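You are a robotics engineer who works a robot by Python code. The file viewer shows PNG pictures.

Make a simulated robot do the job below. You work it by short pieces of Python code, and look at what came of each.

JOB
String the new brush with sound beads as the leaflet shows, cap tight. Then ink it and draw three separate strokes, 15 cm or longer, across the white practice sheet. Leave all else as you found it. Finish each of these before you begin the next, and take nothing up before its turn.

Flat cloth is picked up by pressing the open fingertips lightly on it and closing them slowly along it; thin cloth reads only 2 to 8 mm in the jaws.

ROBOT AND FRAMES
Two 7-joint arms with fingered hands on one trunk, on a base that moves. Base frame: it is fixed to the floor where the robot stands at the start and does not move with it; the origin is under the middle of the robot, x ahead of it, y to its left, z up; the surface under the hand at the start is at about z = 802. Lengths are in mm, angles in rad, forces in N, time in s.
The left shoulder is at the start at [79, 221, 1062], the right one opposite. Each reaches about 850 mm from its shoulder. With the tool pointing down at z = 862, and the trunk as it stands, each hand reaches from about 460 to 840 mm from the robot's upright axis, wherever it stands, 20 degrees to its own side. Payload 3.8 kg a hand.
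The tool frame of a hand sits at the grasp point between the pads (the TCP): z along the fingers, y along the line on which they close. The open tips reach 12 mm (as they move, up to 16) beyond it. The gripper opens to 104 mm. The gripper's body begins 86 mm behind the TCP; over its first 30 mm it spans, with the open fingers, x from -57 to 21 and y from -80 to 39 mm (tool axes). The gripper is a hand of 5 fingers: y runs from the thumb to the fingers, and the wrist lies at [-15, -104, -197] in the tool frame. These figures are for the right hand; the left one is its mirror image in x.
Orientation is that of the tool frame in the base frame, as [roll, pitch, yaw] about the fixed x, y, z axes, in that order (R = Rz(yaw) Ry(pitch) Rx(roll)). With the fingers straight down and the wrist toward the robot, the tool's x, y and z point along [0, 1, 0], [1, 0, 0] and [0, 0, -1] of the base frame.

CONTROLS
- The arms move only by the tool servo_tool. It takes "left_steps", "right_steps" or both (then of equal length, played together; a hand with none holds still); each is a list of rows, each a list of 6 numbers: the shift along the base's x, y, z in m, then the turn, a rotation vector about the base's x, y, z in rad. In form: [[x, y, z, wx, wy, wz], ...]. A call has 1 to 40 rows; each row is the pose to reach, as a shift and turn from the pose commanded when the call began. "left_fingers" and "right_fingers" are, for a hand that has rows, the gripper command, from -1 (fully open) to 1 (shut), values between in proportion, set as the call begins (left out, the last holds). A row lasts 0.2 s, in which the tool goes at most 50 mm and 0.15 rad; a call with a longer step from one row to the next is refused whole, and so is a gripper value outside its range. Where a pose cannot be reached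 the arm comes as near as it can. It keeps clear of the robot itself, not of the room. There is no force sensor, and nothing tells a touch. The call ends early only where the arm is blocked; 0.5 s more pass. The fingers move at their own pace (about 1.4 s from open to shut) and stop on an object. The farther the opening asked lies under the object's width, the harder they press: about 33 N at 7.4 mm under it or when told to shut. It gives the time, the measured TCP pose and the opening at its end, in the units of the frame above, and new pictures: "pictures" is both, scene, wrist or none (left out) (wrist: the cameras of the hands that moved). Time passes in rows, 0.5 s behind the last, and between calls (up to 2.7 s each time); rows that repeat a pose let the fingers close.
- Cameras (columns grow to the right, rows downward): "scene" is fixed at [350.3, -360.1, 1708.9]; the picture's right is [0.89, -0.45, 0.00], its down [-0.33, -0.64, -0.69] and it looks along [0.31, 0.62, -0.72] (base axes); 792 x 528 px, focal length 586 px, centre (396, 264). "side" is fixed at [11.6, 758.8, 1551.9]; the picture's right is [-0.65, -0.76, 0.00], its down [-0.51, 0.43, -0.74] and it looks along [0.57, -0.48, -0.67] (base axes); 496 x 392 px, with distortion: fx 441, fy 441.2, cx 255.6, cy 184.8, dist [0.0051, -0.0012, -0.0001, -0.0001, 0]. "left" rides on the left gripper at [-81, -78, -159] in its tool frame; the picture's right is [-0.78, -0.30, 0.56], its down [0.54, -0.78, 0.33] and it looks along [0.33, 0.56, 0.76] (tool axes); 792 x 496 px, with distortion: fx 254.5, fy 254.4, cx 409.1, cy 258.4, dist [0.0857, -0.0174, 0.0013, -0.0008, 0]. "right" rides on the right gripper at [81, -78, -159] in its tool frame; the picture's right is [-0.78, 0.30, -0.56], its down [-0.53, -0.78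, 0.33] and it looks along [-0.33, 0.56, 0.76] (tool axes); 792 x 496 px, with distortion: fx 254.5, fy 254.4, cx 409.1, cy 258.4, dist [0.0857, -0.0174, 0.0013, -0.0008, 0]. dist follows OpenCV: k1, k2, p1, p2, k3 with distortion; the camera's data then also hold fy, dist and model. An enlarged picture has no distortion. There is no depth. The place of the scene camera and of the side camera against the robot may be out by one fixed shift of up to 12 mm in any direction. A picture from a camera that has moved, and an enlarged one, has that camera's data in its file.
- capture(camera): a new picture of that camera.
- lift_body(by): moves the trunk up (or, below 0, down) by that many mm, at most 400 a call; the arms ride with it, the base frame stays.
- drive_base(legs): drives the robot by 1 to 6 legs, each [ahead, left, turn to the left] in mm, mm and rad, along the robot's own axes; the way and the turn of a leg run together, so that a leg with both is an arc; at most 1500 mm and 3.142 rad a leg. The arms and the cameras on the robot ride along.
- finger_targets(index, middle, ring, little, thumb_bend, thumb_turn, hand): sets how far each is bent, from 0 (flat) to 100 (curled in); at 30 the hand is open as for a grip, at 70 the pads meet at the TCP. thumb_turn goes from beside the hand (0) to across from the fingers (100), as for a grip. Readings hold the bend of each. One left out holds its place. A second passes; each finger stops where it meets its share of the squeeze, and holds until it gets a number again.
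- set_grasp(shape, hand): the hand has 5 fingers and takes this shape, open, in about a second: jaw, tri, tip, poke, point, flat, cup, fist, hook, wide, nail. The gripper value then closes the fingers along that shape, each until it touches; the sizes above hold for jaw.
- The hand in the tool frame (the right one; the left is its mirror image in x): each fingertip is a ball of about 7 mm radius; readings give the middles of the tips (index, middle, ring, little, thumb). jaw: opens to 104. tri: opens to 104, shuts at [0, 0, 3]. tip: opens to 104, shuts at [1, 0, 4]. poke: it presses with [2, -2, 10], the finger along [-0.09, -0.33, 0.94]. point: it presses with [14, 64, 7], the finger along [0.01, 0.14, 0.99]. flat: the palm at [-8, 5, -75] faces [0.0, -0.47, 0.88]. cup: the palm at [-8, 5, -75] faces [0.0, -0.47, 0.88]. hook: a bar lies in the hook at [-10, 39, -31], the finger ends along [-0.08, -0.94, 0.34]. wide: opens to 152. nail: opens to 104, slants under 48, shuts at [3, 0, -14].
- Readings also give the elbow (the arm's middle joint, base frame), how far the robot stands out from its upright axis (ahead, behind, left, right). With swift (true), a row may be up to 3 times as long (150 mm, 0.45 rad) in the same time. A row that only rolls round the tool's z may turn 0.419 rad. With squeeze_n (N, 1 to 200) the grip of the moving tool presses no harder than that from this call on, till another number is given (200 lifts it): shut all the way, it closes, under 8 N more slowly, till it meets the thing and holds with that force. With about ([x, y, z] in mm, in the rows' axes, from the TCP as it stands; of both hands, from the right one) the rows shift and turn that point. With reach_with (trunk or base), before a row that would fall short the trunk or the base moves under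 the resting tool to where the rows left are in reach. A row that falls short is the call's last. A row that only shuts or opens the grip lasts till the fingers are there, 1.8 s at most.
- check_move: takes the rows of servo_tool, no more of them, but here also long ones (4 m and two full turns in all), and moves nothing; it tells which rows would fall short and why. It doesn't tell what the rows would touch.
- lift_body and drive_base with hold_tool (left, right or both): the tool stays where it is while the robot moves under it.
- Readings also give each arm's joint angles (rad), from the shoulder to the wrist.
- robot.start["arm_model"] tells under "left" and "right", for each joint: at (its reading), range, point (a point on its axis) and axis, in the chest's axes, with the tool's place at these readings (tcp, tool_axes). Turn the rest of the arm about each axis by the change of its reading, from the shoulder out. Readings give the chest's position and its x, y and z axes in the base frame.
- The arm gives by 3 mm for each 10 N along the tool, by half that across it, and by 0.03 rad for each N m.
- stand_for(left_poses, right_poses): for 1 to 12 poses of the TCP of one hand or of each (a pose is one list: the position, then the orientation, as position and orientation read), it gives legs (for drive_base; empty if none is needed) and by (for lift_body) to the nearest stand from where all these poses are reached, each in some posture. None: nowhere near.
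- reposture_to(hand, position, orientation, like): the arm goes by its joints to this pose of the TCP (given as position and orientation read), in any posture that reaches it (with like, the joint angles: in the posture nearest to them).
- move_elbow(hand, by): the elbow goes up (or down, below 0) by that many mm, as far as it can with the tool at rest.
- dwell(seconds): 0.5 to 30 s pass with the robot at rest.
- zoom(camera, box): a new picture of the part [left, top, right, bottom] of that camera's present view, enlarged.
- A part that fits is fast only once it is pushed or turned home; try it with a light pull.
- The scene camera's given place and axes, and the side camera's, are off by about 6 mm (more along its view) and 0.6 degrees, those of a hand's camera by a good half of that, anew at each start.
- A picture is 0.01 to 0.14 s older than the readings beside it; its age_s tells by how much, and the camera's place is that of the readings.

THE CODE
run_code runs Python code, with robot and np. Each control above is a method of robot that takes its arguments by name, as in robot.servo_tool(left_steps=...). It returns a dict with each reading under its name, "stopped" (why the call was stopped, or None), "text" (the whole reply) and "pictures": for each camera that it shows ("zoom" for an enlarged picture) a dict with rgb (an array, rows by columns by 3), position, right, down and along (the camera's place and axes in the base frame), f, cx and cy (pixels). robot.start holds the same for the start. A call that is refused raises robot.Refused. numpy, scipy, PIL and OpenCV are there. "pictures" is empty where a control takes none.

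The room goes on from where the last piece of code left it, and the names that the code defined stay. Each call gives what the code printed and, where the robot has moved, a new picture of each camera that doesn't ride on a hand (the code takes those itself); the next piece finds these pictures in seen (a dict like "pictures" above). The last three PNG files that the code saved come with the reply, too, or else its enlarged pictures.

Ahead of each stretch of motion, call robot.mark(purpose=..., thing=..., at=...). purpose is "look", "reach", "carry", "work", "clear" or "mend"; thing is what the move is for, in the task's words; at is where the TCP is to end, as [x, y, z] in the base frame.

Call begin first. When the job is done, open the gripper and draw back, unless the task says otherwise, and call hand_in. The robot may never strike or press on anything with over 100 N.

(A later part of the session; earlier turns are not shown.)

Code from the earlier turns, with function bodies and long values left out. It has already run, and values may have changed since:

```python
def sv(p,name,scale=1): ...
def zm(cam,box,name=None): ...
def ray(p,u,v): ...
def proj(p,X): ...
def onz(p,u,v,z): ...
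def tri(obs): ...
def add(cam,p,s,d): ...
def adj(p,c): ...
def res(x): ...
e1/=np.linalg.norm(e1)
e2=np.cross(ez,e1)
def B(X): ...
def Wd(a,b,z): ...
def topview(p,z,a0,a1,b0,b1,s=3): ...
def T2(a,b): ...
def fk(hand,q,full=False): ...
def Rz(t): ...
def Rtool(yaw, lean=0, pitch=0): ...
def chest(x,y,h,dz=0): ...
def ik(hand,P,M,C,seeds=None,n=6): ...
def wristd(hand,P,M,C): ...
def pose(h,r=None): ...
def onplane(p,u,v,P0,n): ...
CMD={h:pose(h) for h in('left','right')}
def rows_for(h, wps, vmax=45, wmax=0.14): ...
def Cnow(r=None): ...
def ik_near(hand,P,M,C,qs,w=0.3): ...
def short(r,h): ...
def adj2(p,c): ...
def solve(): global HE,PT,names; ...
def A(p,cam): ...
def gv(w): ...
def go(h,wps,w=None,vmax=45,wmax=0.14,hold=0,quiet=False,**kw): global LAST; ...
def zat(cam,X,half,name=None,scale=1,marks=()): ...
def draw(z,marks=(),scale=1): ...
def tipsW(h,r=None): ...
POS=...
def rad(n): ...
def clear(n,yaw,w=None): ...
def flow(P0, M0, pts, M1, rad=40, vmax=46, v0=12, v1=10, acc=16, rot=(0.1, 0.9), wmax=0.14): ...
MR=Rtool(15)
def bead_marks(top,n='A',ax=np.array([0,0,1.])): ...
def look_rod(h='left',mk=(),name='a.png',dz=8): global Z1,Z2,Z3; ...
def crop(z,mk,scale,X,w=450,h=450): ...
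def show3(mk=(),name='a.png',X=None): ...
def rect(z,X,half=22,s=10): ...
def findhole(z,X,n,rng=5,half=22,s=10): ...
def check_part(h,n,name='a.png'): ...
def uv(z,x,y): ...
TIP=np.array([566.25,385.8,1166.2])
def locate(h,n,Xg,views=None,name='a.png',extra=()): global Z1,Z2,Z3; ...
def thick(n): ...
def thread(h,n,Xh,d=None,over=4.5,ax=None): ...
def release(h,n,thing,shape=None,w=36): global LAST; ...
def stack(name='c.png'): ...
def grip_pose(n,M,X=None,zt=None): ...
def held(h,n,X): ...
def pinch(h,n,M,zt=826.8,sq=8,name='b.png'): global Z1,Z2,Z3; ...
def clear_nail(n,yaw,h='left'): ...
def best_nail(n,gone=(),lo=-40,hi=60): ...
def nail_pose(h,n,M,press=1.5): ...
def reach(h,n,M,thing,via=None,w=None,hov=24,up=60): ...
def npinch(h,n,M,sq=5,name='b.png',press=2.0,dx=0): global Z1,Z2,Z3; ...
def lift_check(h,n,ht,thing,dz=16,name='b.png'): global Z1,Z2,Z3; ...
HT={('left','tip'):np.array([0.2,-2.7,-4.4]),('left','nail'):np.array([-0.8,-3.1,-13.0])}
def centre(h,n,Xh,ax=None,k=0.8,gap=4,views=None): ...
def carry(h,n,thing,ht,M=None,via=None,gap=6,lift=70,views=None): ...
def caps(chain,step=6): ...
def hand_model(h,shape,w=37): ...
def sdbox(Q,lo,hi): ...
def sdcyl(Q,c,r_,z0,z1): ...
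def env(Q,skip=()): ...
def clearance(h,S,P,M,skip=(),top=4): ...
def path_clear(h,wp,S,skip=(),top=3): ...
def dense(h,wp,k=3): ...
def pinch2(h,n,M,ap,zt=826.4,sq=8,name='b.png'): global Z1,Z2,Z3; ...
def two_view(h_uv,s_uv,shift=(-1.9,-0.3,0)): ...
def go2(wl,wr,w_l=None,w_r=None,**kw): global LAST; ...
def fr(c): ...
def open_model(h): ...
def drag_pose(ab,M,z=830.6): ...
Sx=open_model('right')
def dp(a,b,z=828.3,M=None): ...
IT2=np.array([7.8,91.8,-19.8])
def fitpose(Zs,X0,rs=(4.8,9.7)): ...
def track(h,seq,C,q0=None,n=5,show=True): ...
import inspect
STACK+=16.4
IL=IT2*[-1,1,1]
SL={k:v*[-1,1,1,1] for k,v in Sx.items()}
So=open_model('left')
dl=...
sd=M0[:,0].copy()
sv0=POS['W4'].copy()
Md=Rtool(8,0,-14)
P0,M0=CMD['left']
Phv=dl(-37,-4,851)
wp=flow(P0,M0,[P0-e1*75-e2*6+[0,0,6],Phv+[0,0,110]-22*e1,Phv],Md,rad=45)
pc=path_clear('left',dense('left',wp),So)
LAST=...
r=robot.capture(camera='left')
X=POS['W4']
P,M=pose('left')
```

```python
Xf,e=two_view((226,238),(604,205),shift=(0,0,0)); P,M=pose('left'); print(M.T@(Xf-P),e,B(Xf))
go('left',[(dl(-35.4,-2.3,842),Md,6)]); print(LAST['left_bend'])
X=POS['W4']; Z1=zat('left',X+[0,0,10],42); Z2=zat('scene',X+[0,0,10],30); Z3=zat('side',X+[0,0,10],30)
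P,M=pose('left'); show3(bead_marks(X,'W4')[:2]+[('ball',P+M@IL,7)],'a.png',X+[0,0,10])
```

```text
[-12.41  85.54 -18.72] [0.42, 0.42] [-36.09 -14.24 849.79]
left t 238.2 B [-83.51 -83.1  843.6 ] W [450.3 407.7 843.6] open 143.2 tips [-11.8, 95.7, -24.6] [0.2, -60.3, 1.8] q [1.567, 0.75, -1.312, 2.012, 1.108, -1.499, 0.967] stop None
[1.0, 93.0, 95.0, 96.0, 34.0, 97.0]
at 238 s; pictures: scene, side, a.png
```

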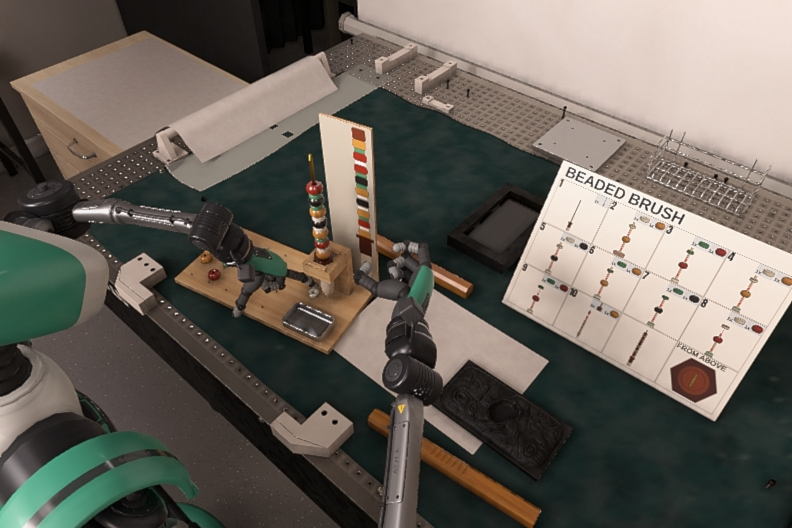

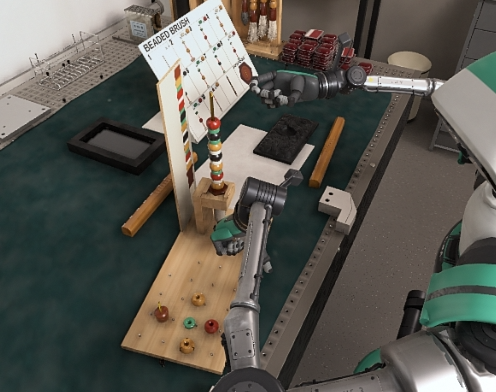

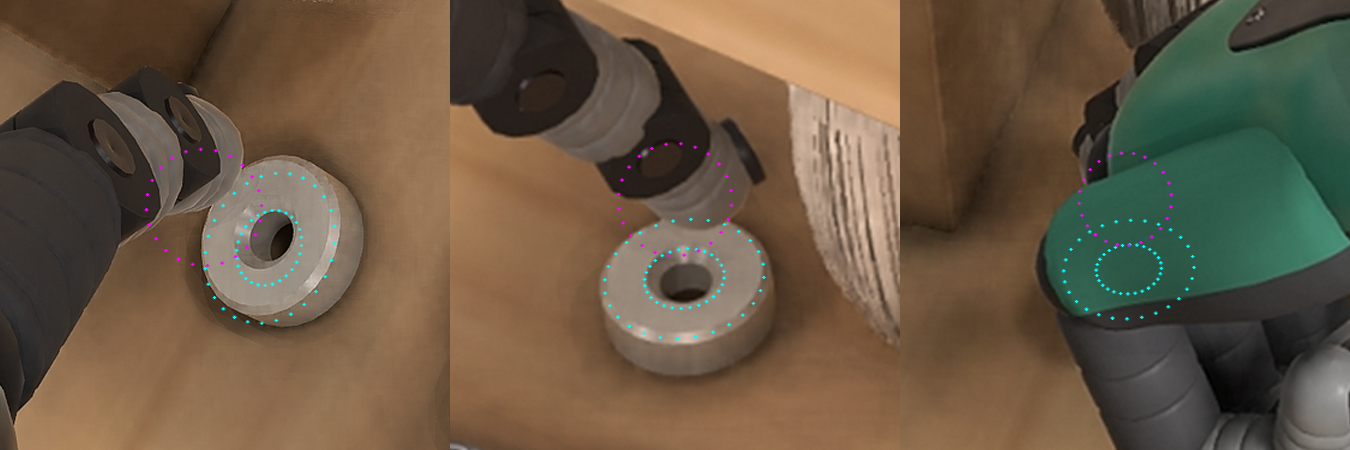

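```python
X=POS['W4']; Xs=findhole(Z2,X,'W4')[0]; X1=findhole(Z1,X,'W4')[0]; print(B(Xs),B(X1))
Xf,e=two_view((189,148),(699,178),shift=Xs-X1); P,M=pose('left'); print(M.T@(Xf-P),e,B(Xf), B(tipsW('left')[0]),P-CMD['left'][0])
Z1c=dict(Z1)
show3([('ball',Xf,7)],'a.png',X+[0,0,10])
```

```text
[-35.68  -1.94 825.47] [-33.58  -0.74 825.47]
[-10.07  93.33 -24.88] [0.1, 0.1] [-31.25  -1.27 845.41] [-28.71  -0.05 844.57] [ 0.19 -0.82 -1.4 ]
at 238 s; pictures: a.png
```

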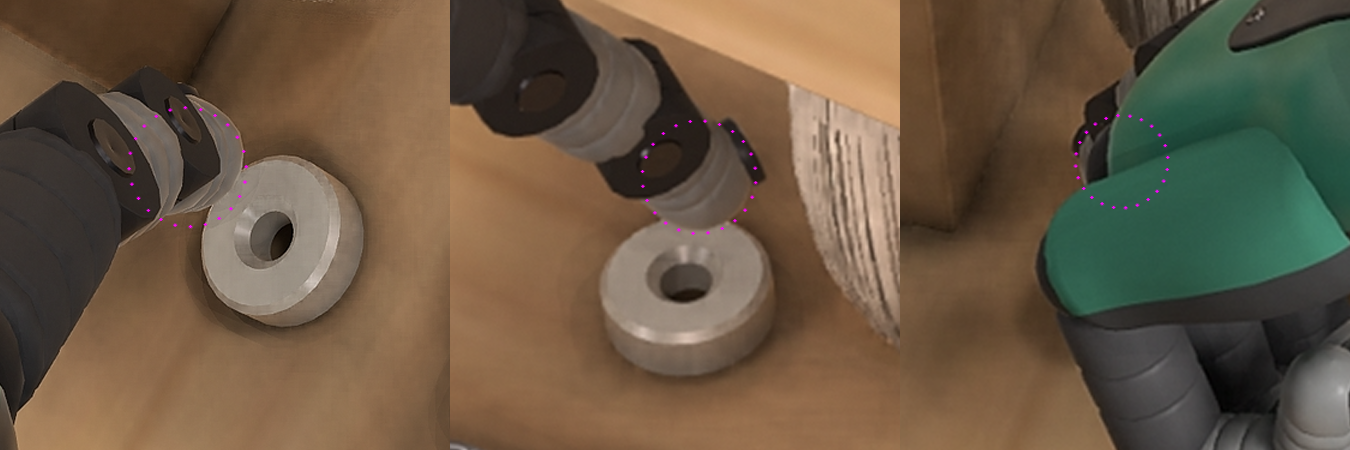

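```python
IL=np.array([-10.1,93.4,-24.9])
robot.mark(purpose='work',thing='white spacer',at=[float(x) for x in dl(-63,-10,828.5)])
go('left',[(dl(-35.8,-1.7,834),Md,7),(dl(-35.8,-1.7,828.3),Md,3)]); print(LAST['left_bend'],pose('left')[0]-CMD['left'][0],B(tipsW('left')[0]))
X=POS['W4']; Z1=zat('left',X+[0,0,5],42); Z2=zat('scene',X+[0,0,5],30); Z3=zat('side',X+[0,0,5],30)
P,M=pose('left'); show3(bead_marks(X,'W4')[1:2]+[('ball',P+M@IL,7)],'a.png',X+[0,0,5])
```

```text
left t 239.4 B [-87.2  -82.63 826.1 ] W [448.6 411.  826.1] open 143.5 tips [-11.8, 95.7, -24.6] [0.2, -60.3, 1.8] q [1.534, 0.768, -1.328, 2.025, 1.072, -1.466, 0.969] stop None
[0.0, 93.0, 95.0, 96.0, 34.0, 97.0] [ 1.31 -0.08 -0.64] [-32.39   0.41 827.66]
at 239 s; pictures: scene, side, a.png
```

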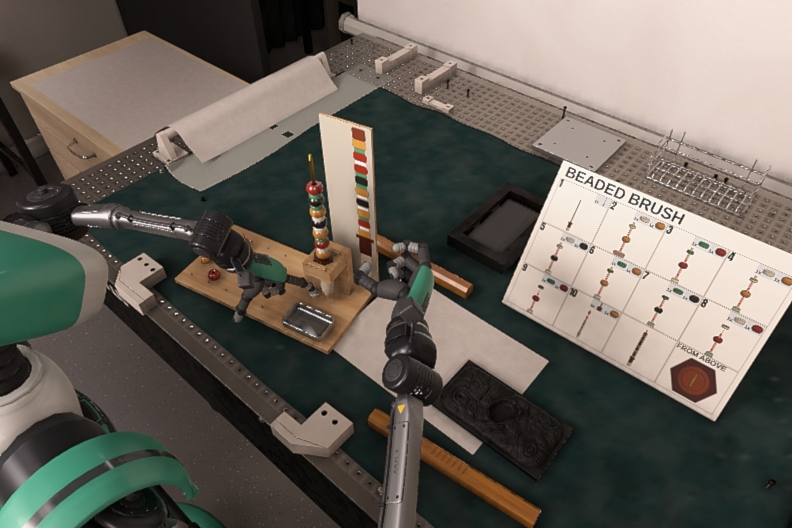

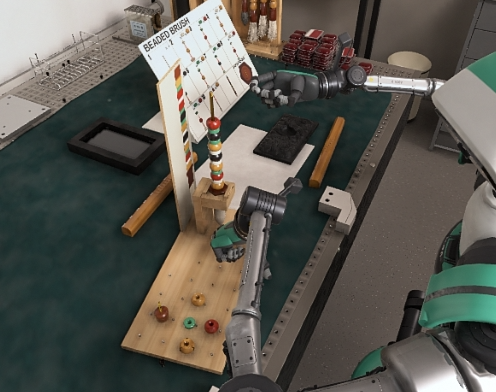

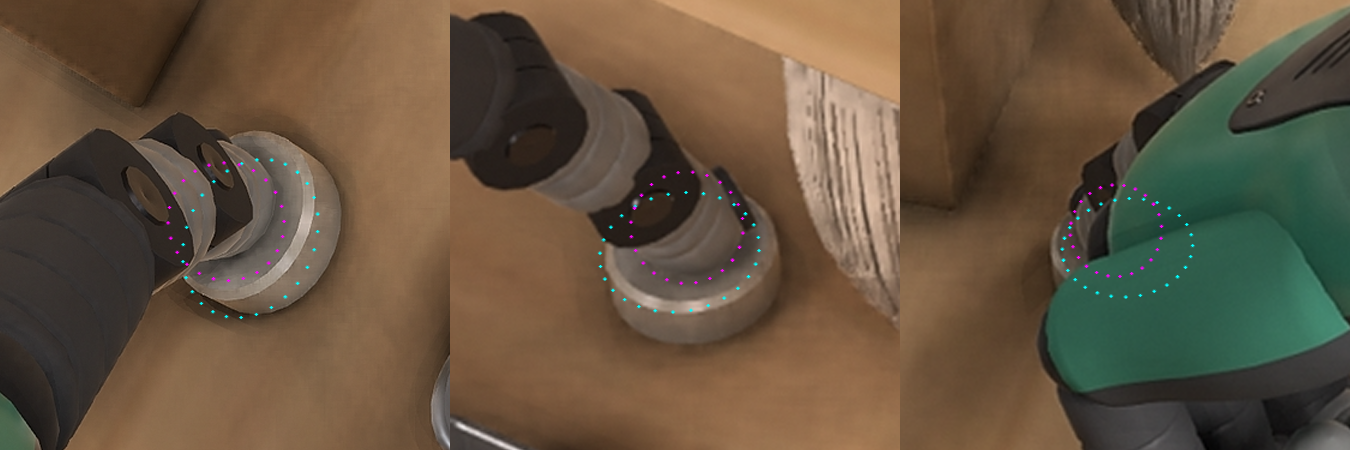

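```python
go('left',[(dl(-39,-2.6,828.0),Md,3.5),(dl(-61,-9,828.0),Md,6),(dl(-64,-10,828.0),Md,3.5)]); print(LAST['left_bend'],pose('left')[0]-CMD['left'][0])
X=Wd(-64,-10,825.45); Z1=zat('left',X+[0,0,5],42); Z2=zat('scene',X+[0,0,5],30); Z3=zat('side',X+[0,0,5],30)
P,M=pose('left'); show3(bead_marks(X,'W4')[1:2]+[('ball',P+M@IL,7)],'a.png',X+[0,0,5])
```

```text
left t 241.1 B [-116.64  -91.02  826.2 ] W [425.  430.5 826.2] open 149.9 tips [-13.9, 102.3, -32.3] [0.2, -60.3, 1.8] q [1.513, 0.869, -1.311, 2.107, 1.086, -1.456, 0.953] stop None
[0.0, 93.0, 95.0, 96.0, 34.0, 97.0] [ 0.53  0.89 -0.24]
at 241 s; pictures: scene, side, a.png
```

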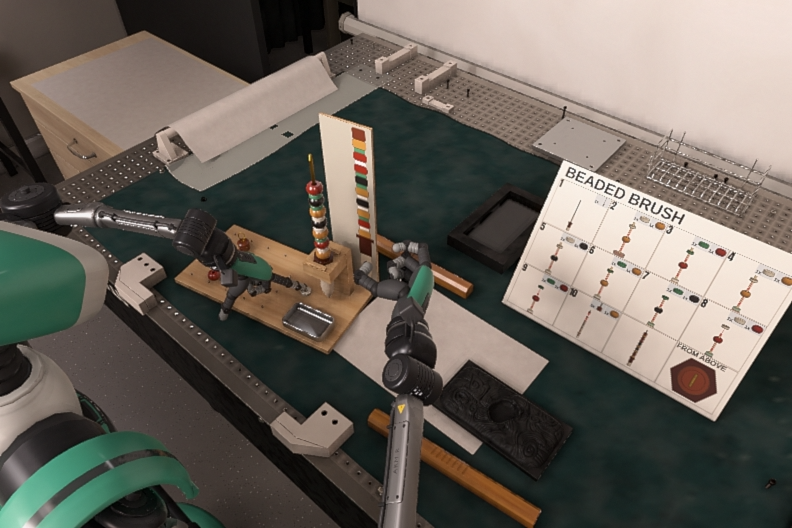

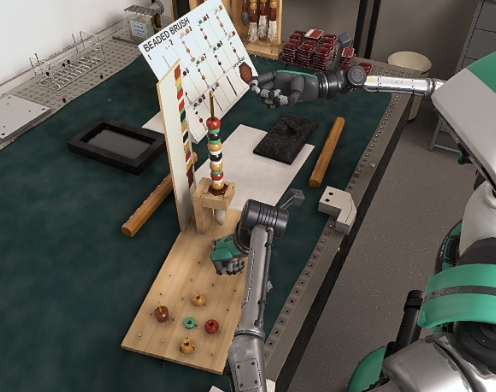

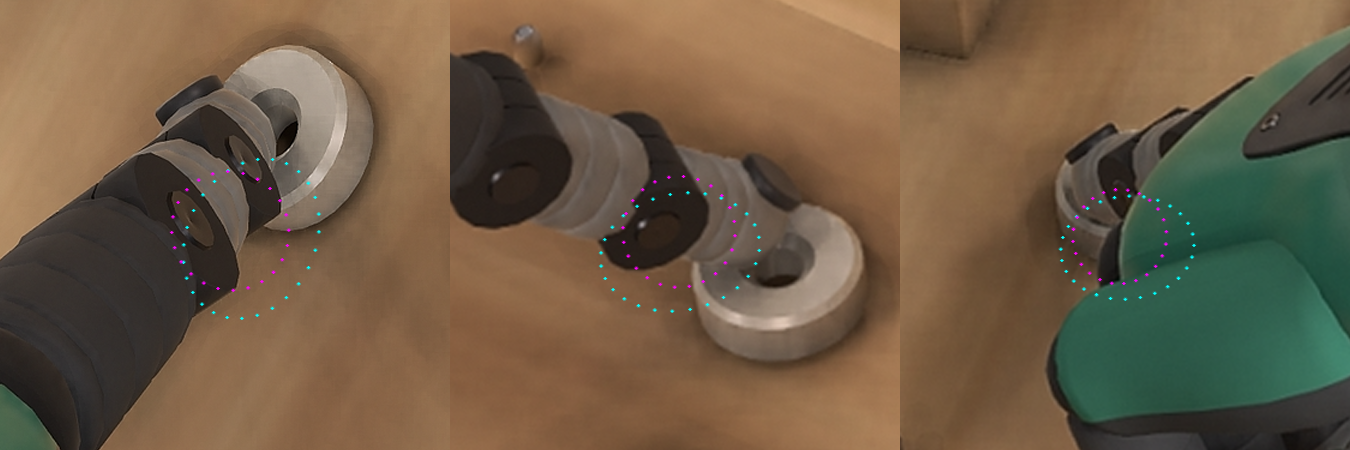

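```python
a,u,v=uv(Z2,778-450,262); Xn=onz(a,u,v,825.45); print(B(Xn))
Xn2,im,sc=findhole(Z2,Xn,'W4',rng=3); print(B(Xn2),sc); sv(im,'a.png')
POS['W4']=Xn2
S=hand_model('left','nail',31)
for yw in range(0,50,4): M=Rtool(yw); print(yw,clearance('left',S,nail_pose('left','W4',M,4),M,skip=('W4',)))
print(B(tipsW('left')[0]))
```

```text
[-52.1   -5.52 825.45]
[-52.5   -5.32 825.45] 1.14
0 [(-13.8, 'index', 'post'), (5.4, 'curl', 'post'), (7.3, 'palm', 'block'), (7.6, 'palm', 'post')]
4 [(-11.3, 'index', 'post'), (6.9, 'palm', 'post'), (7.5, 'palm', 'block'), (7.8, 'curl', 'post')]
8 [(-8.3, 'index', 'post'), (6.4, 'palm', 'post'), (7.7, 'palm', 'block'), (10.2, 'curl', 'post')]
12 [(-5.2, 'index', 'post'), (6.1, 'palm', 'post'), (7.8, 'palm', 'block'), (10.8, 'curl', 'board')]
16 [(-1.9, 'index', 'post'), (6.1, 'palm', 'post'), (8.0, 'palm', 'block'), (10.8, 'curl', 'board')]
20 [(1.3, 'index', 'post'), (6.3, 'palm', 'post'), (7.7, 'palm', 'block'), (10.8, 'curl', 'board')]
24 [(4.0, 'index', 'post'), (6.7, 'palm', 'post'), (7.5, 'palm', 'block'), (8.6, 'thumb', 'tray')]
28 [(5.5, 'thumb', 'tray'), (6.4, 'index', 'post'), (7.2, 'palm', 'block'), (7.4, 'palm', 'post')]
32 [(2.1, 'thumb', 'tray'), (6.4, 'palm', 'block'), (8.2, 'palm', 'post'), (8.7, 'index', 'post')]
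36 [(-1.2, 'thumb', 'tray'), (5.6, 'palm', 'block'), (9.2, 'palm', 'post'), (10.2, 'wrist', 'block')]
40 [(-4.6, 'thumb', 'tray'), (4.2, 'palm', 'block'), (8.0, 'wrist', 'block'), (10.4, 'palm', 'post')]
44 [(-7.9, 'thumb', 'tray'), (2.8, 'palm', 'block'), (5.7, 'wrist', 'block'), (10.8, 'curl', 'board')]
48 [(-11.2, 'thumb', 'tray'), (0.9, 'palm', 'block'), (3.5, 'wrist', 'block'), (10.8, 'curl', 'board')]
[-56.34  -1.48 833.17]
at 241 s; pictures: a.png
```

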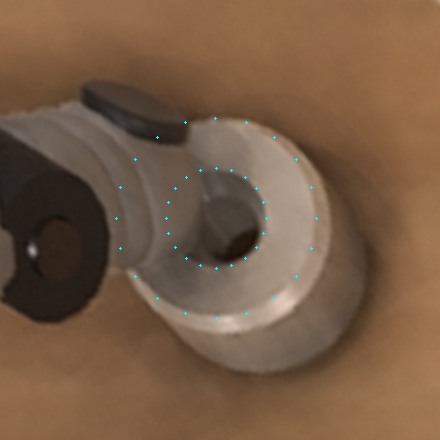

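```python
P0,M0=CMD['left']
robot.mark(purpose='reach',thing='white spacer',at=[float(x) for x in nail_pose('left','W4',Rtool(27),4)])
go('left',[(P0+[0,0,8],M0,5),(P0+[0,0,36]-e1*4,M0,14)])
LAST=robot.set_grasp(shape='nail',hand='left'); short(LAST,'left')
X=POS['W4']; z2=zat('scene',X,22); Xn,im,sc=findhole(z2,X,'W4',rng=7); print(B(Xn),sc); sv(im,'a.png'); 
if sc>1: POS['W4']=Xn
for yw in range(18,36,2): M=Rtool(yw); print(yw,clearance('left',S,nail_pose('left','W4',M,4),M,skip=('W4',)))
```

```text
left t 242.5 B [-121.21  -92.37  862.7 ] W [421.3 433.5 862.7] open 143.7 tips [-12.2, 96.3, -25.6] [0.2, -60.3, 1.8] q [1.562, 0.876, -1.253, 2.115, 1.166, -1.52, 0.935] stop None
left t 243.4 B [-121.07  -92.35  862.5 ] W [421.4 433.4 862.5] open 92.9 tips [-0.9, 59.6, 1.7] [0.2, -60.3, 1.8] q [1.564, 0.876, -1.253, 2.114, 1.168, -1.522, 0.935] stop None
[-53.3   -6.32 825.45] 1.24
18 [(0.5, 'index', 'post'), (7.4, 'palm', 'post'), (8.6, 'palm', 'block'), (10.8, 'curl', 'board')]
20 [(2.1, 'index', 'post'), (7.6, 'palm', 'post'), (8.5, 'palm', 'block'), (10.8, 'curl', 'board')]
22 [(3.6, 'index', 'post'), (7.8, 'palm', 'post'), (8.4, 'palm', 'block'), (10.6, 'thumb', 'tray')]
24 [(4.9, 'index', 'post'), (8.0, 'palm', 'post'), (8.2, 'palm', 'block'), (9.4, 'thumb', 'tray')]
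26 [(6.1, 'index', 'post'), (7.9, 'thumb', 'tray'), (8.1, 'palm', 'block'), (8.3, 'palm', 'post')]
28 [(6.3, 'thumb', 'tray'), (7.4, 'index', 'post'), (8.0, 'palm', 'block'), (8.6, 'palm', 'post')]
30 [(4.6, 'thumb', 'tray'), (7.6, 'palm', 'block'), (8.5, 'index', 'post'), (9.0, 'palm', 'post')]
32 [(2.9, 'thumb', 'tray'), (7.2, 'palm', 'block'), (9.5, 'palm', 'post'), (9.6, 'index', 'post')]
34 [(1.3, 'thumb', 'tray'), (6.8, 'palm', 'block'), (10.0, 'palm', 'post'), (10.8, 'curl', 'board')]
at 245 s; pictures: scene, side, a.png
```

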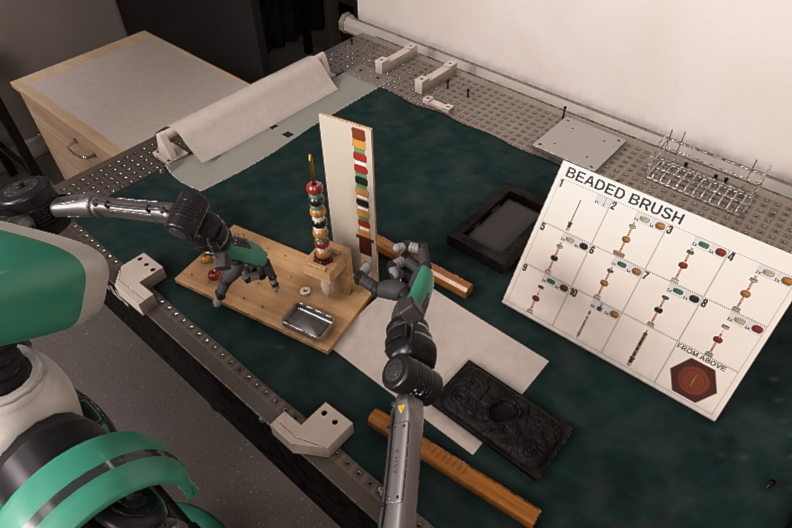

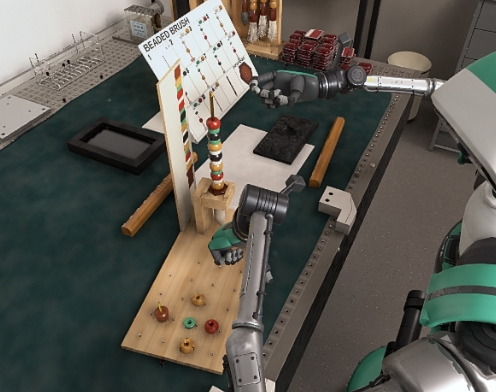

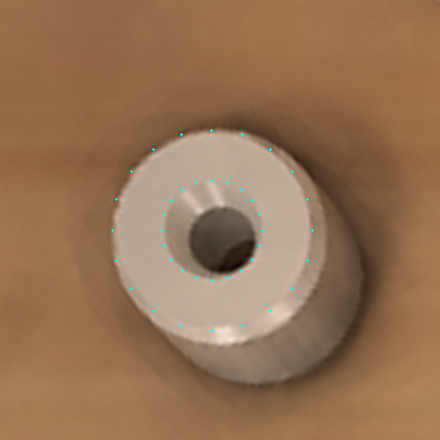

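```python
POS['W4']=Wd(-52.9,-6.5,825.45); Mg=Rtool(27); Pg=nail_pose('left','W4',Mg,4)
P0,M0=CMD['left']
wp=flow(P0,M0,[Pg-e1*22+[0,0,46],Pg-e1*3+[0,0,20]],Mg,rad=25,vmax=24,v0=10,v1=6,acc=8,rot=(0.0,0.8))
D=dense('left',wp,2); print(len(wp),path_clear('left',D,S,skip=()),path_clear('left',D[:9],open_model('left')))
go('left',wp,w=31)
X1,X2=check_part('left','W4')
Z2=zat('scene',POS['W4']+[0,0,25],40,'b.png')
```

```text
8 [(5.4, 15, 'palm', 'block'), (6.5, 14, 'palm', 'block'), (7.8, 13, 'palm', 'block')] [(23.5, 5, 'index', 'W4'), (24.2, 4, 'index', 'W4'), (25.1, 6, 'index', 'W4')]
left t 248.8 B [-56.86  -5.19 828.7 ] W [529.6 429.9 828.7] open 30.9 tips [-1.8, 22.8, -13.9] [-2.3, -23.9, -14.8] q [1.559, 0.623, -1.389, 1.862, 0.759, -1.478, 1.3] stop None
W4 hand cam shift [1.8 1.2 0. ] 1.24  scene [-0.3  0.3  0. ] 1.28
at 249 s; pictures: scene, side, a.png, b.png
```

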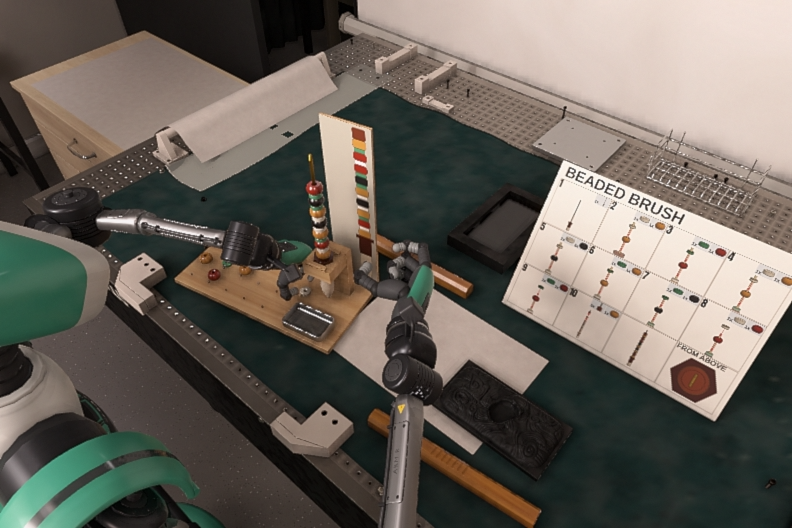

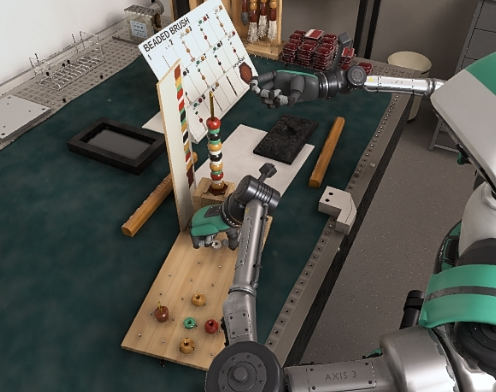

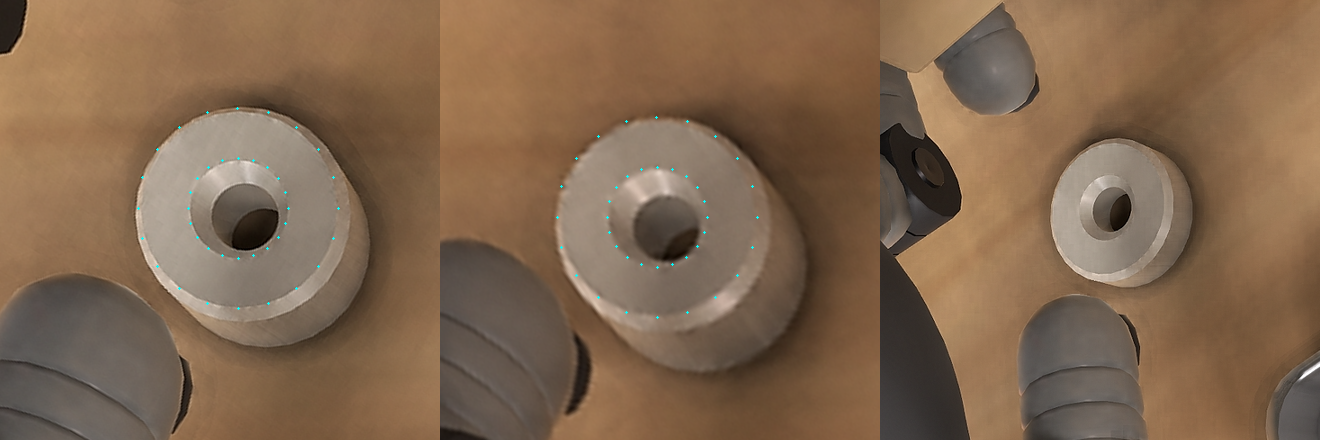

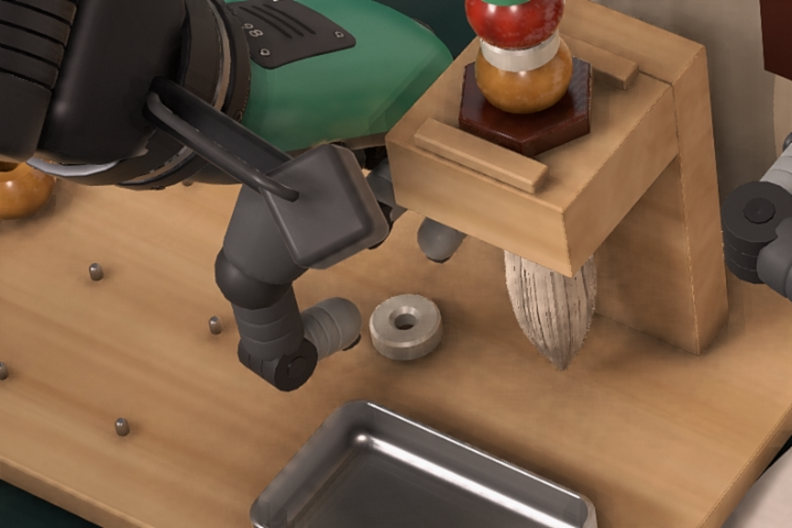

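```python
n='W4'; X=POS[n]; Pg=nail_pose('left',n,Mg,4); err=pose('left')[0]-CMD['left'][0]; print(err); Pg[:2]-=0.4*err[:2]
wp=[(Pg+[0,0,12]-e1*1.2,Mg,10),(Pg+[0,0,5],Mg,10),(Pg,Mg,5)]; print(path_clear('left',wp,S,skip=(n,)))
go('left',wp,quiet=True); print('down',pose('left')[0]-Pg)
go('left',[(Pg,Mg)],w=0,squeeze_n=5,hold=3)
Z1=zat('left',X,42); Z2=zat('scene',X,30); Z3=zat('side',X,30)
show3(bead_marks(X,n)[:2],'a.png',X); ht=held('left',n,X)
```

```text
[ 1.   -0.48  1.4 ]
[(6.2, 0, 'palm', 'block'), (6.7, 1, 'index', 'post'), (6.7, 2, 'index', 'post')]
down [ 1.6 -0.2  2.7]
left t 251.1 B [-53.71  -4.68 809.8 ] W [531.8 427.6 809.8] open 17.8 tips [-3.7, 15.3, -14.1] [-2.3, -16.4, -15.2] q [1.527, 0.614, -1.405, 1.848, 0.723, -1.452, 1.312] stop None
in tool [ -2.43  -1.13 -15.64] 1.22
at 251 s; pictures: scene, side, a.png
```

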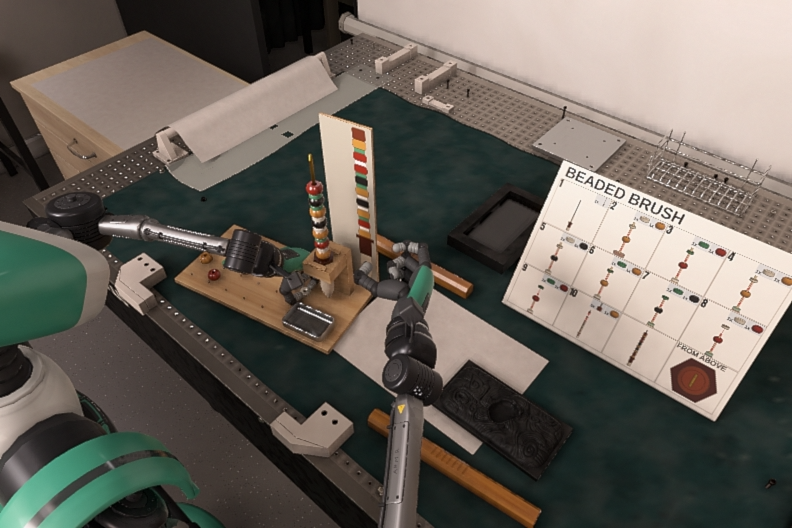

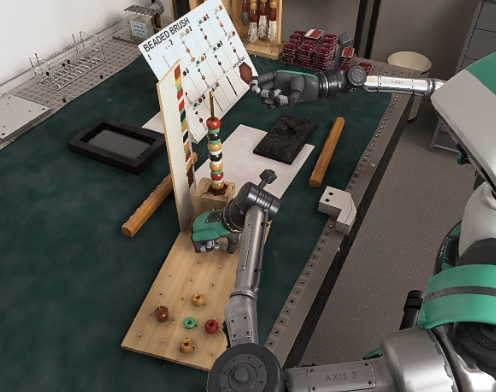

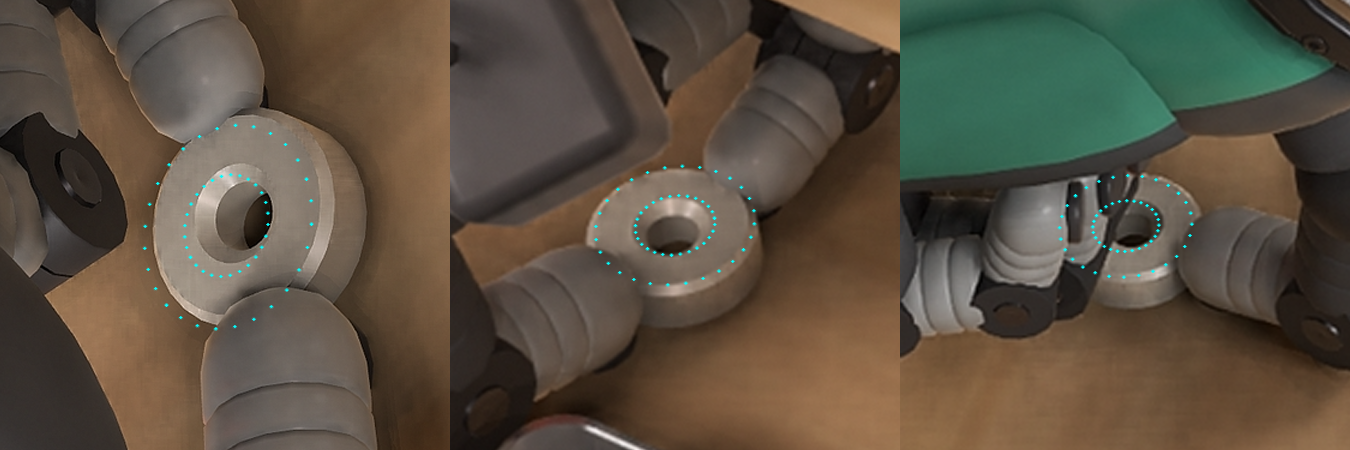

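```python
P0,M0=CMD['left']; htn=np.array(HT[('left','nail')])
via=[P0+[0,0,16]-e1*1.5,P0+[0,0,70]-e1*34-e2*4]
Ph=TIP+[0,0,6+7]-MR@htn
wp=flow(P0,M0,via+[Ph-70*e1-20*e2+[0,0,14],Ph],MR,rad=[50,50,30],v0=9,v1=3,acc=12)
pc=path_clear('left',dense('left',wp),hand_model('left','nail',19),skip=('W4',),top=5); print(pc)
if pc[0][0]>3: Xh,ax=carry('left','W4','white spacer',htn,via=via)
```

```text
[(6.9, 0, 'thumb', 'tray'), (7.3, 2, 'palm', 'block'), (7.6, 1, 'thumb', 'tray'), (8.1, 3, 'palm', 'block'), (8.9, 4, 'palm', 'block')]
left t 254.3 B [   1.24    1.45 1164.2 ] W [ 568.   385.8 1164.2] open 16.0 tips [-2.4, 15.3, -13.4] [-2.3, -16.4, -15.2] q [2.15, 0.236, -1.096, 1.223, 1.192, -1.768, 0.773] stop None
hole-tip [-1.26 -2.7  12.26] [0.08, 0.08] all [-0.65 -2.61 12.36] [1.05, 0.67, 0.44] tool [ -1.82  -3.68 -14.24] axis [0. 0. 1.] arm err [-1.04 -1.58 -2.  ]
at 254 s; pictures: scene, side, a.png
```

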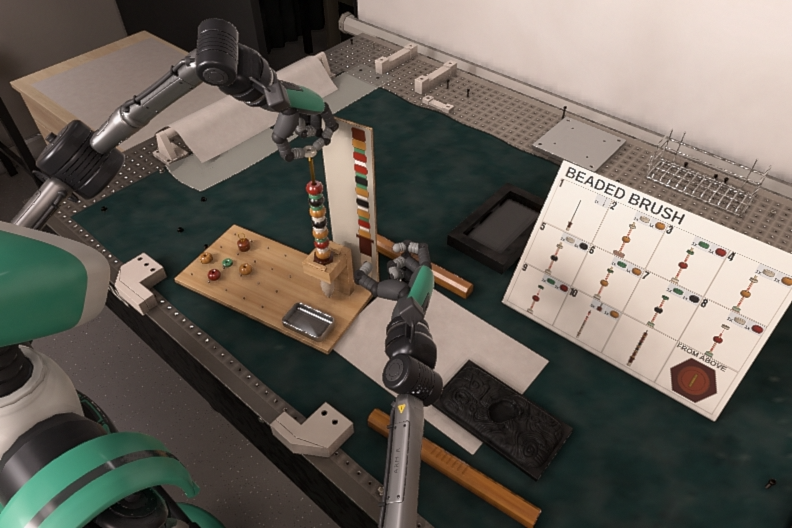

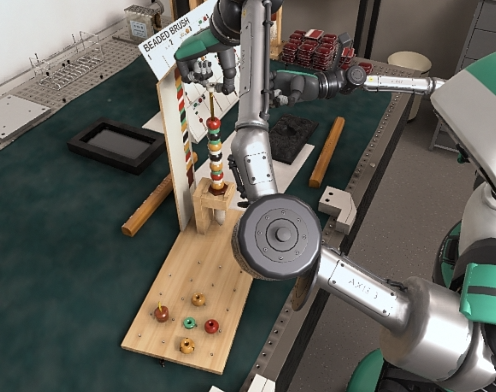

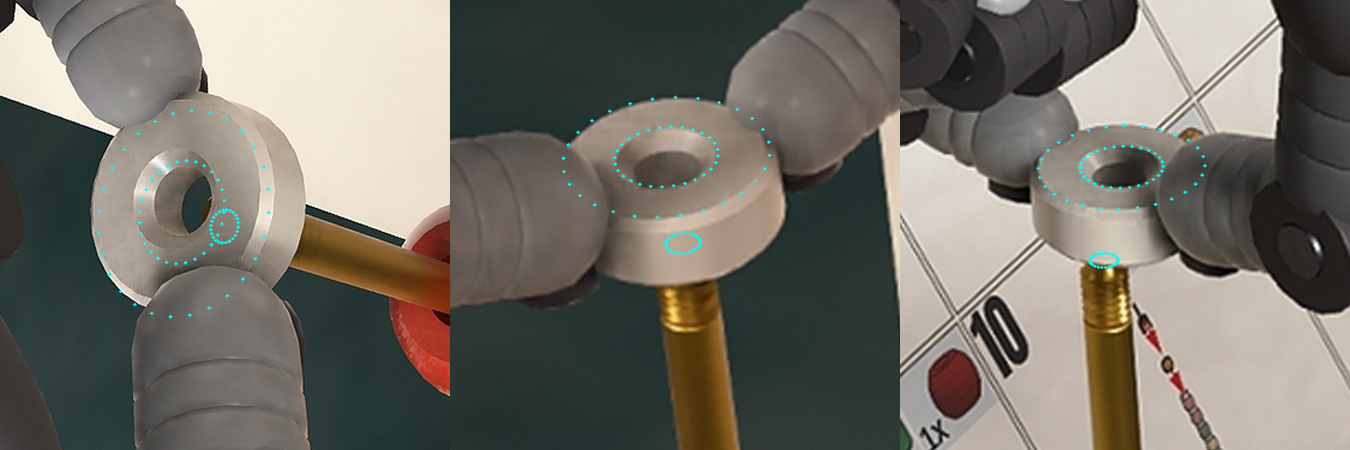

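```python
thread('left','W4',Xh,d=(TIP-Xh)[:2]-[0.5,0])
```

```text
left t 255.7 B [  -0.36    5.47 1148.6 ] W [ 570.4  389.4 1148.6] open 15.9 tips [-2.4, 15.3, -13.4] [-2.5, -17.3, -15.5] q [2.11, 0.269, -1.101, 1.285, 1.18, -1.754, 0.796] stop None
at 256 s; pictures: scene, side, a.png
```

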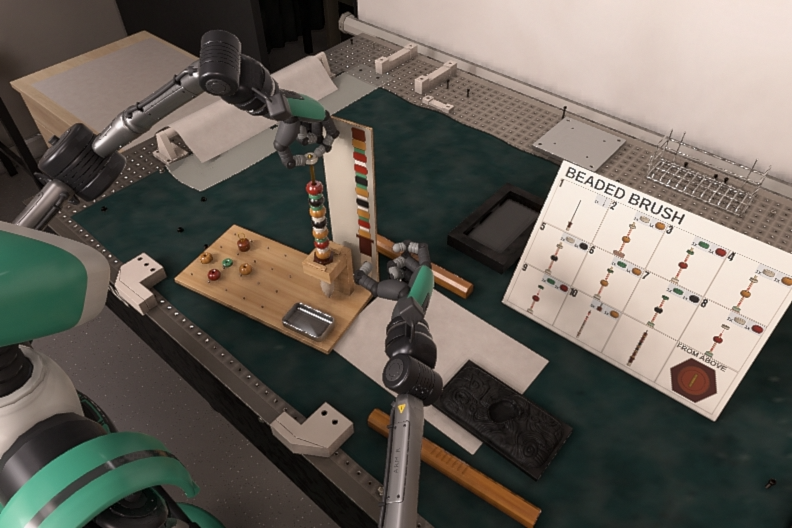

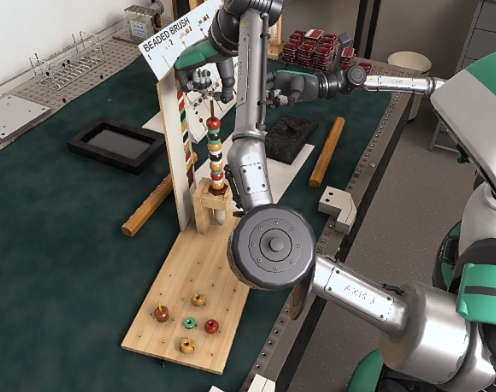

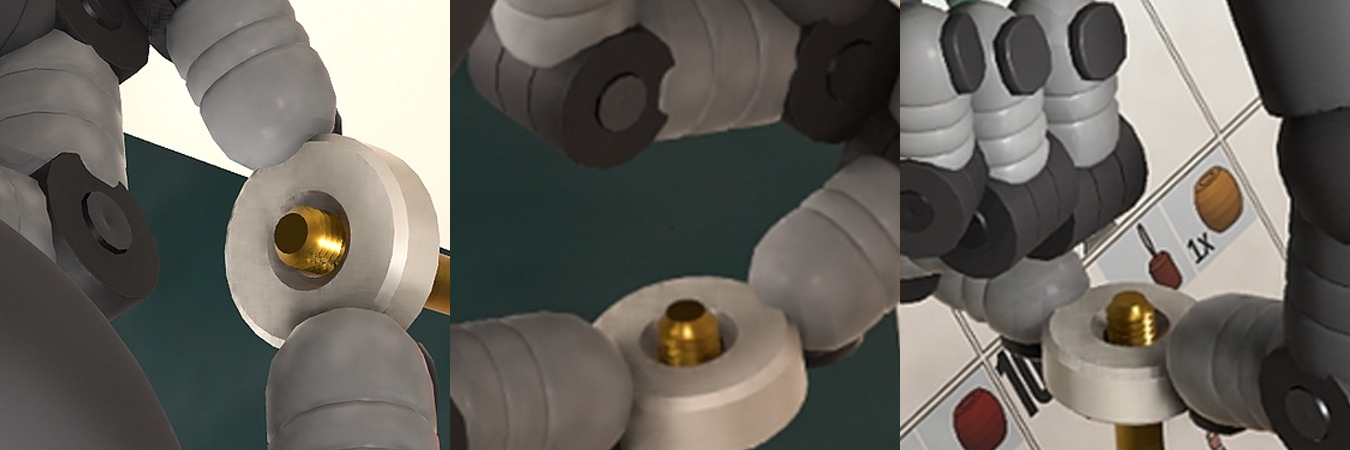

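```python
release('left','W4','white spacer','tip'); STACK+=7; short(LAST,'left')
print([(y,round(float(clear('R1',y)),1)) for y in range(-50,10,5)])
St=hand_model('left','tip',37)
for yw in (-35,-30,-25,-20,-15,-10): M=Rtool(yw); Pg=grip_pose('R1',M); print(yw,clearance('left',St,Pg,M,skip=('R1',)))
stack('a.png')
```

```text
left t 256.6 B [  -0.28    5.77 1148.1 ] W [ 570.7  389.5 1148.1] open 97.4 tips [0.5, 57.1, 2.8] [-0.9, -57.9, 1.9] q [2.11, 0.267, -1.101, 1.283, 1.18, -1.754, 0.796] stop None
[(-50, 13.3), (-45, 12.1), (-40, 11.4), (-35, 11.2), (-30, 10.4), (-25, 9.0), (-20, 7.6), (-15, 6.2), (-10, 4.7), (-5, 3.2), (0, 1.7), (5, 0.2)]
-35 [(15.1, 'index', 'A1'), (22.5, 'thumb', 'Ac'), (23.9, 'curl', 'A1'), (24.4, 'index', 'G2')]
-30 [(13.4, 'index', 'A1'), (22.2, 'index', 'G2'), (23.8, 'curl', 'A1'), (25.6, 'thumb', 'Ac')]
-25 [(12.1, 'index', 'A1'), (20.0, 'index', 'G2'), (24.1, 'curl', 'A1'), (28.5, 'thumb', 'Ac')]
-20 [(11.2, 'index', 'A1'), (17.7, 'index', 'G2'), (24.6, 'curl', 'A1'), (29.4, 'curl', 'G2')]
-15 [(10.7, 'index', 'A1'), (15.5, 'index', 'G2'), (25.3, 'curl', 'A1'), (28.5, 'curl', 'G2')]
-10 [(10.7, 'index', 'A1'), (13.2, 'index', 'G2'), (26.4, 'curl', 'A1'), (27.6, 'curl', 'G2')]
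at 257 s; pictures: scene, side, a.png
```

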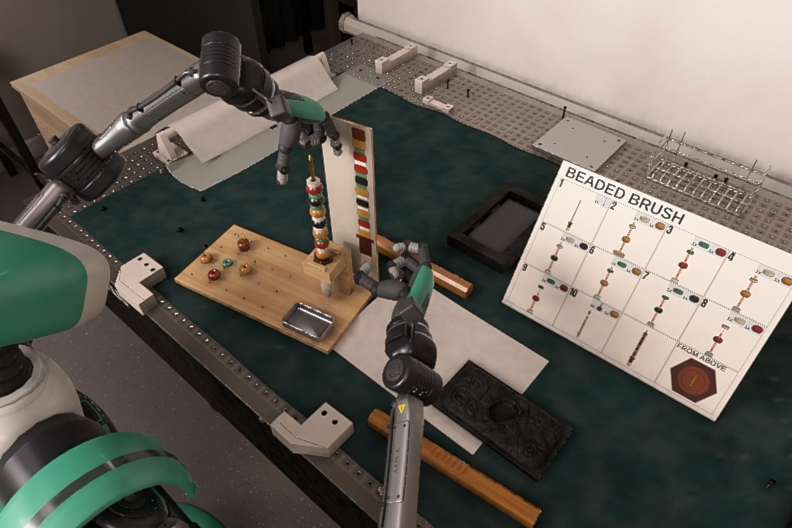

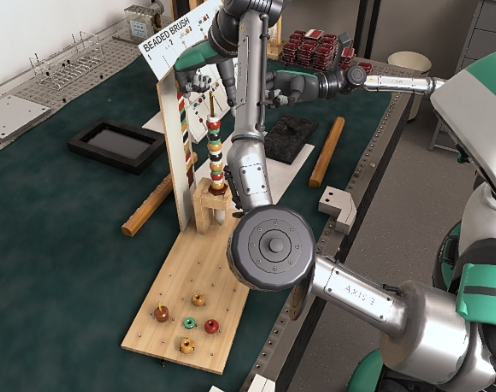

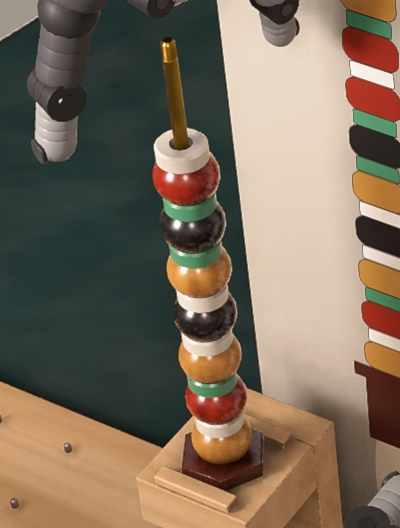

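```python
def reach2(n,M,thing,w,Pg=None,hov=24,up=60,sq=8):
    h='left'
    if Pg is None: Pg=nail_pose(h,n,M) if LAST[h+'_shape']=='nail' else grip_pose(n,M)
    P0,M0=CMD[h]
    wp=flow(P0,M0,[P0-e1*65-e2*4+[0,0,8],Pg+[0,0,hov+up],Pg+[0,0,hov]],M,rad=35)
    D=dense(h,wp); pc=path_clear(h,D,hand_model(h,LAST[h+'_shape'],w),skip=(n,)); po=path_clear(h,D[:15],open_model(h)); print(len(wp),pc,po)
    c=robot.check_move(**{h+'_steps':rows_for(h,wp+[(Pg,M)])})['text']
    if not c.startswith('every') or min(pc[0][0],po[0][0])<3: print('NOT RUN',c); return False
    robot.mark(purpose='reach',thing=thing,at=[float(x) for x in Pg])
    go(h,wp,w=w,squeeze_n=sq); return True
Mg=Rtool(-17)
if reach2('R1',Mg,'red bead',37): X1,X2=check_part('left','R1')
```

```text
12 [(9.1, 0, 'curl', 'rod'), (11.9, 1, 'curl', 'rod'), (15.0, 2, 'curl', 'rod')] [(9.1, 0, 'curl', 'rod'), (11.9, 1, 'curl', 'rod'), (12.9, 2, 'index', 'card')]
left t 259.6 B [-239.07  -60.44  854.2 ] W [380.8 548.7 854.2] open 36.4 tips [-0.3, 26.8, 4.1] [0.1, -27.2, 3.1] q [1.25, 1.426, -1.016, 2.176, 1.475, -0.962, 0.051] stop None
R1 hand cam shift [-0.7  1.1  0. ] 1.45  scene [-0.1  0.2  0. ] 1.41
at 260 s; pictures: scene, side, a.png
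```

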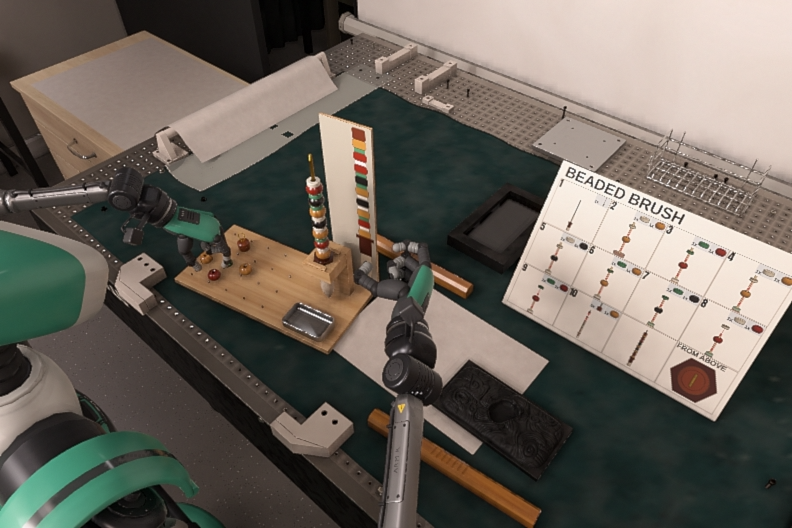

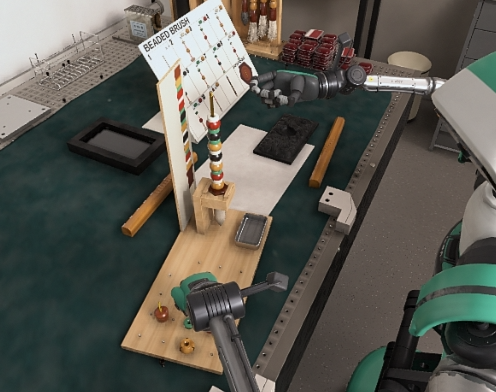

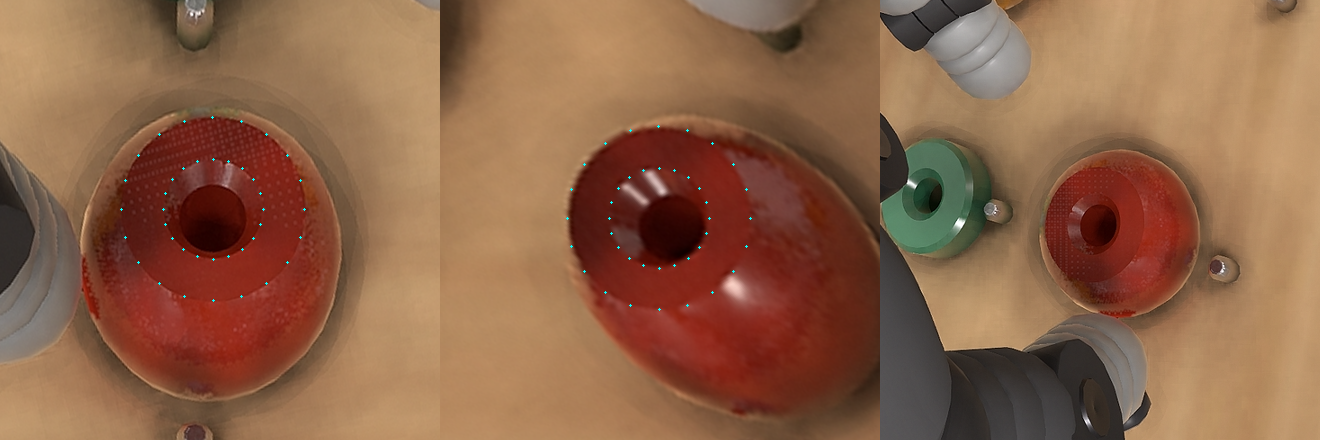

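```python
ht=pinch('left','R1',Mg,zt=826.2)
if 21<LAST['left_opening']<27 and abs(ht[0])<3.5:
    Xh,ax=carry('left','R1','red bead',np.array(HT[('left','tip')]))
```

```text
down [0.11 0.02 2.5 ]
left t 262.3 B [-241.55  -61.4   831.9 ] W [378.6 550.2 831.9] open 21.0 tips [-0.2, 16.8, 4.2] [-0.2, -18.8, 2.7] q [1.204, 1.428, -1.044, 2.171, 1.431, -0.904, 0.047] stop None
in tool [-0.28 -0.76 -2.88] 1.46
at 262 s; pictures: scene, side, b.png
```

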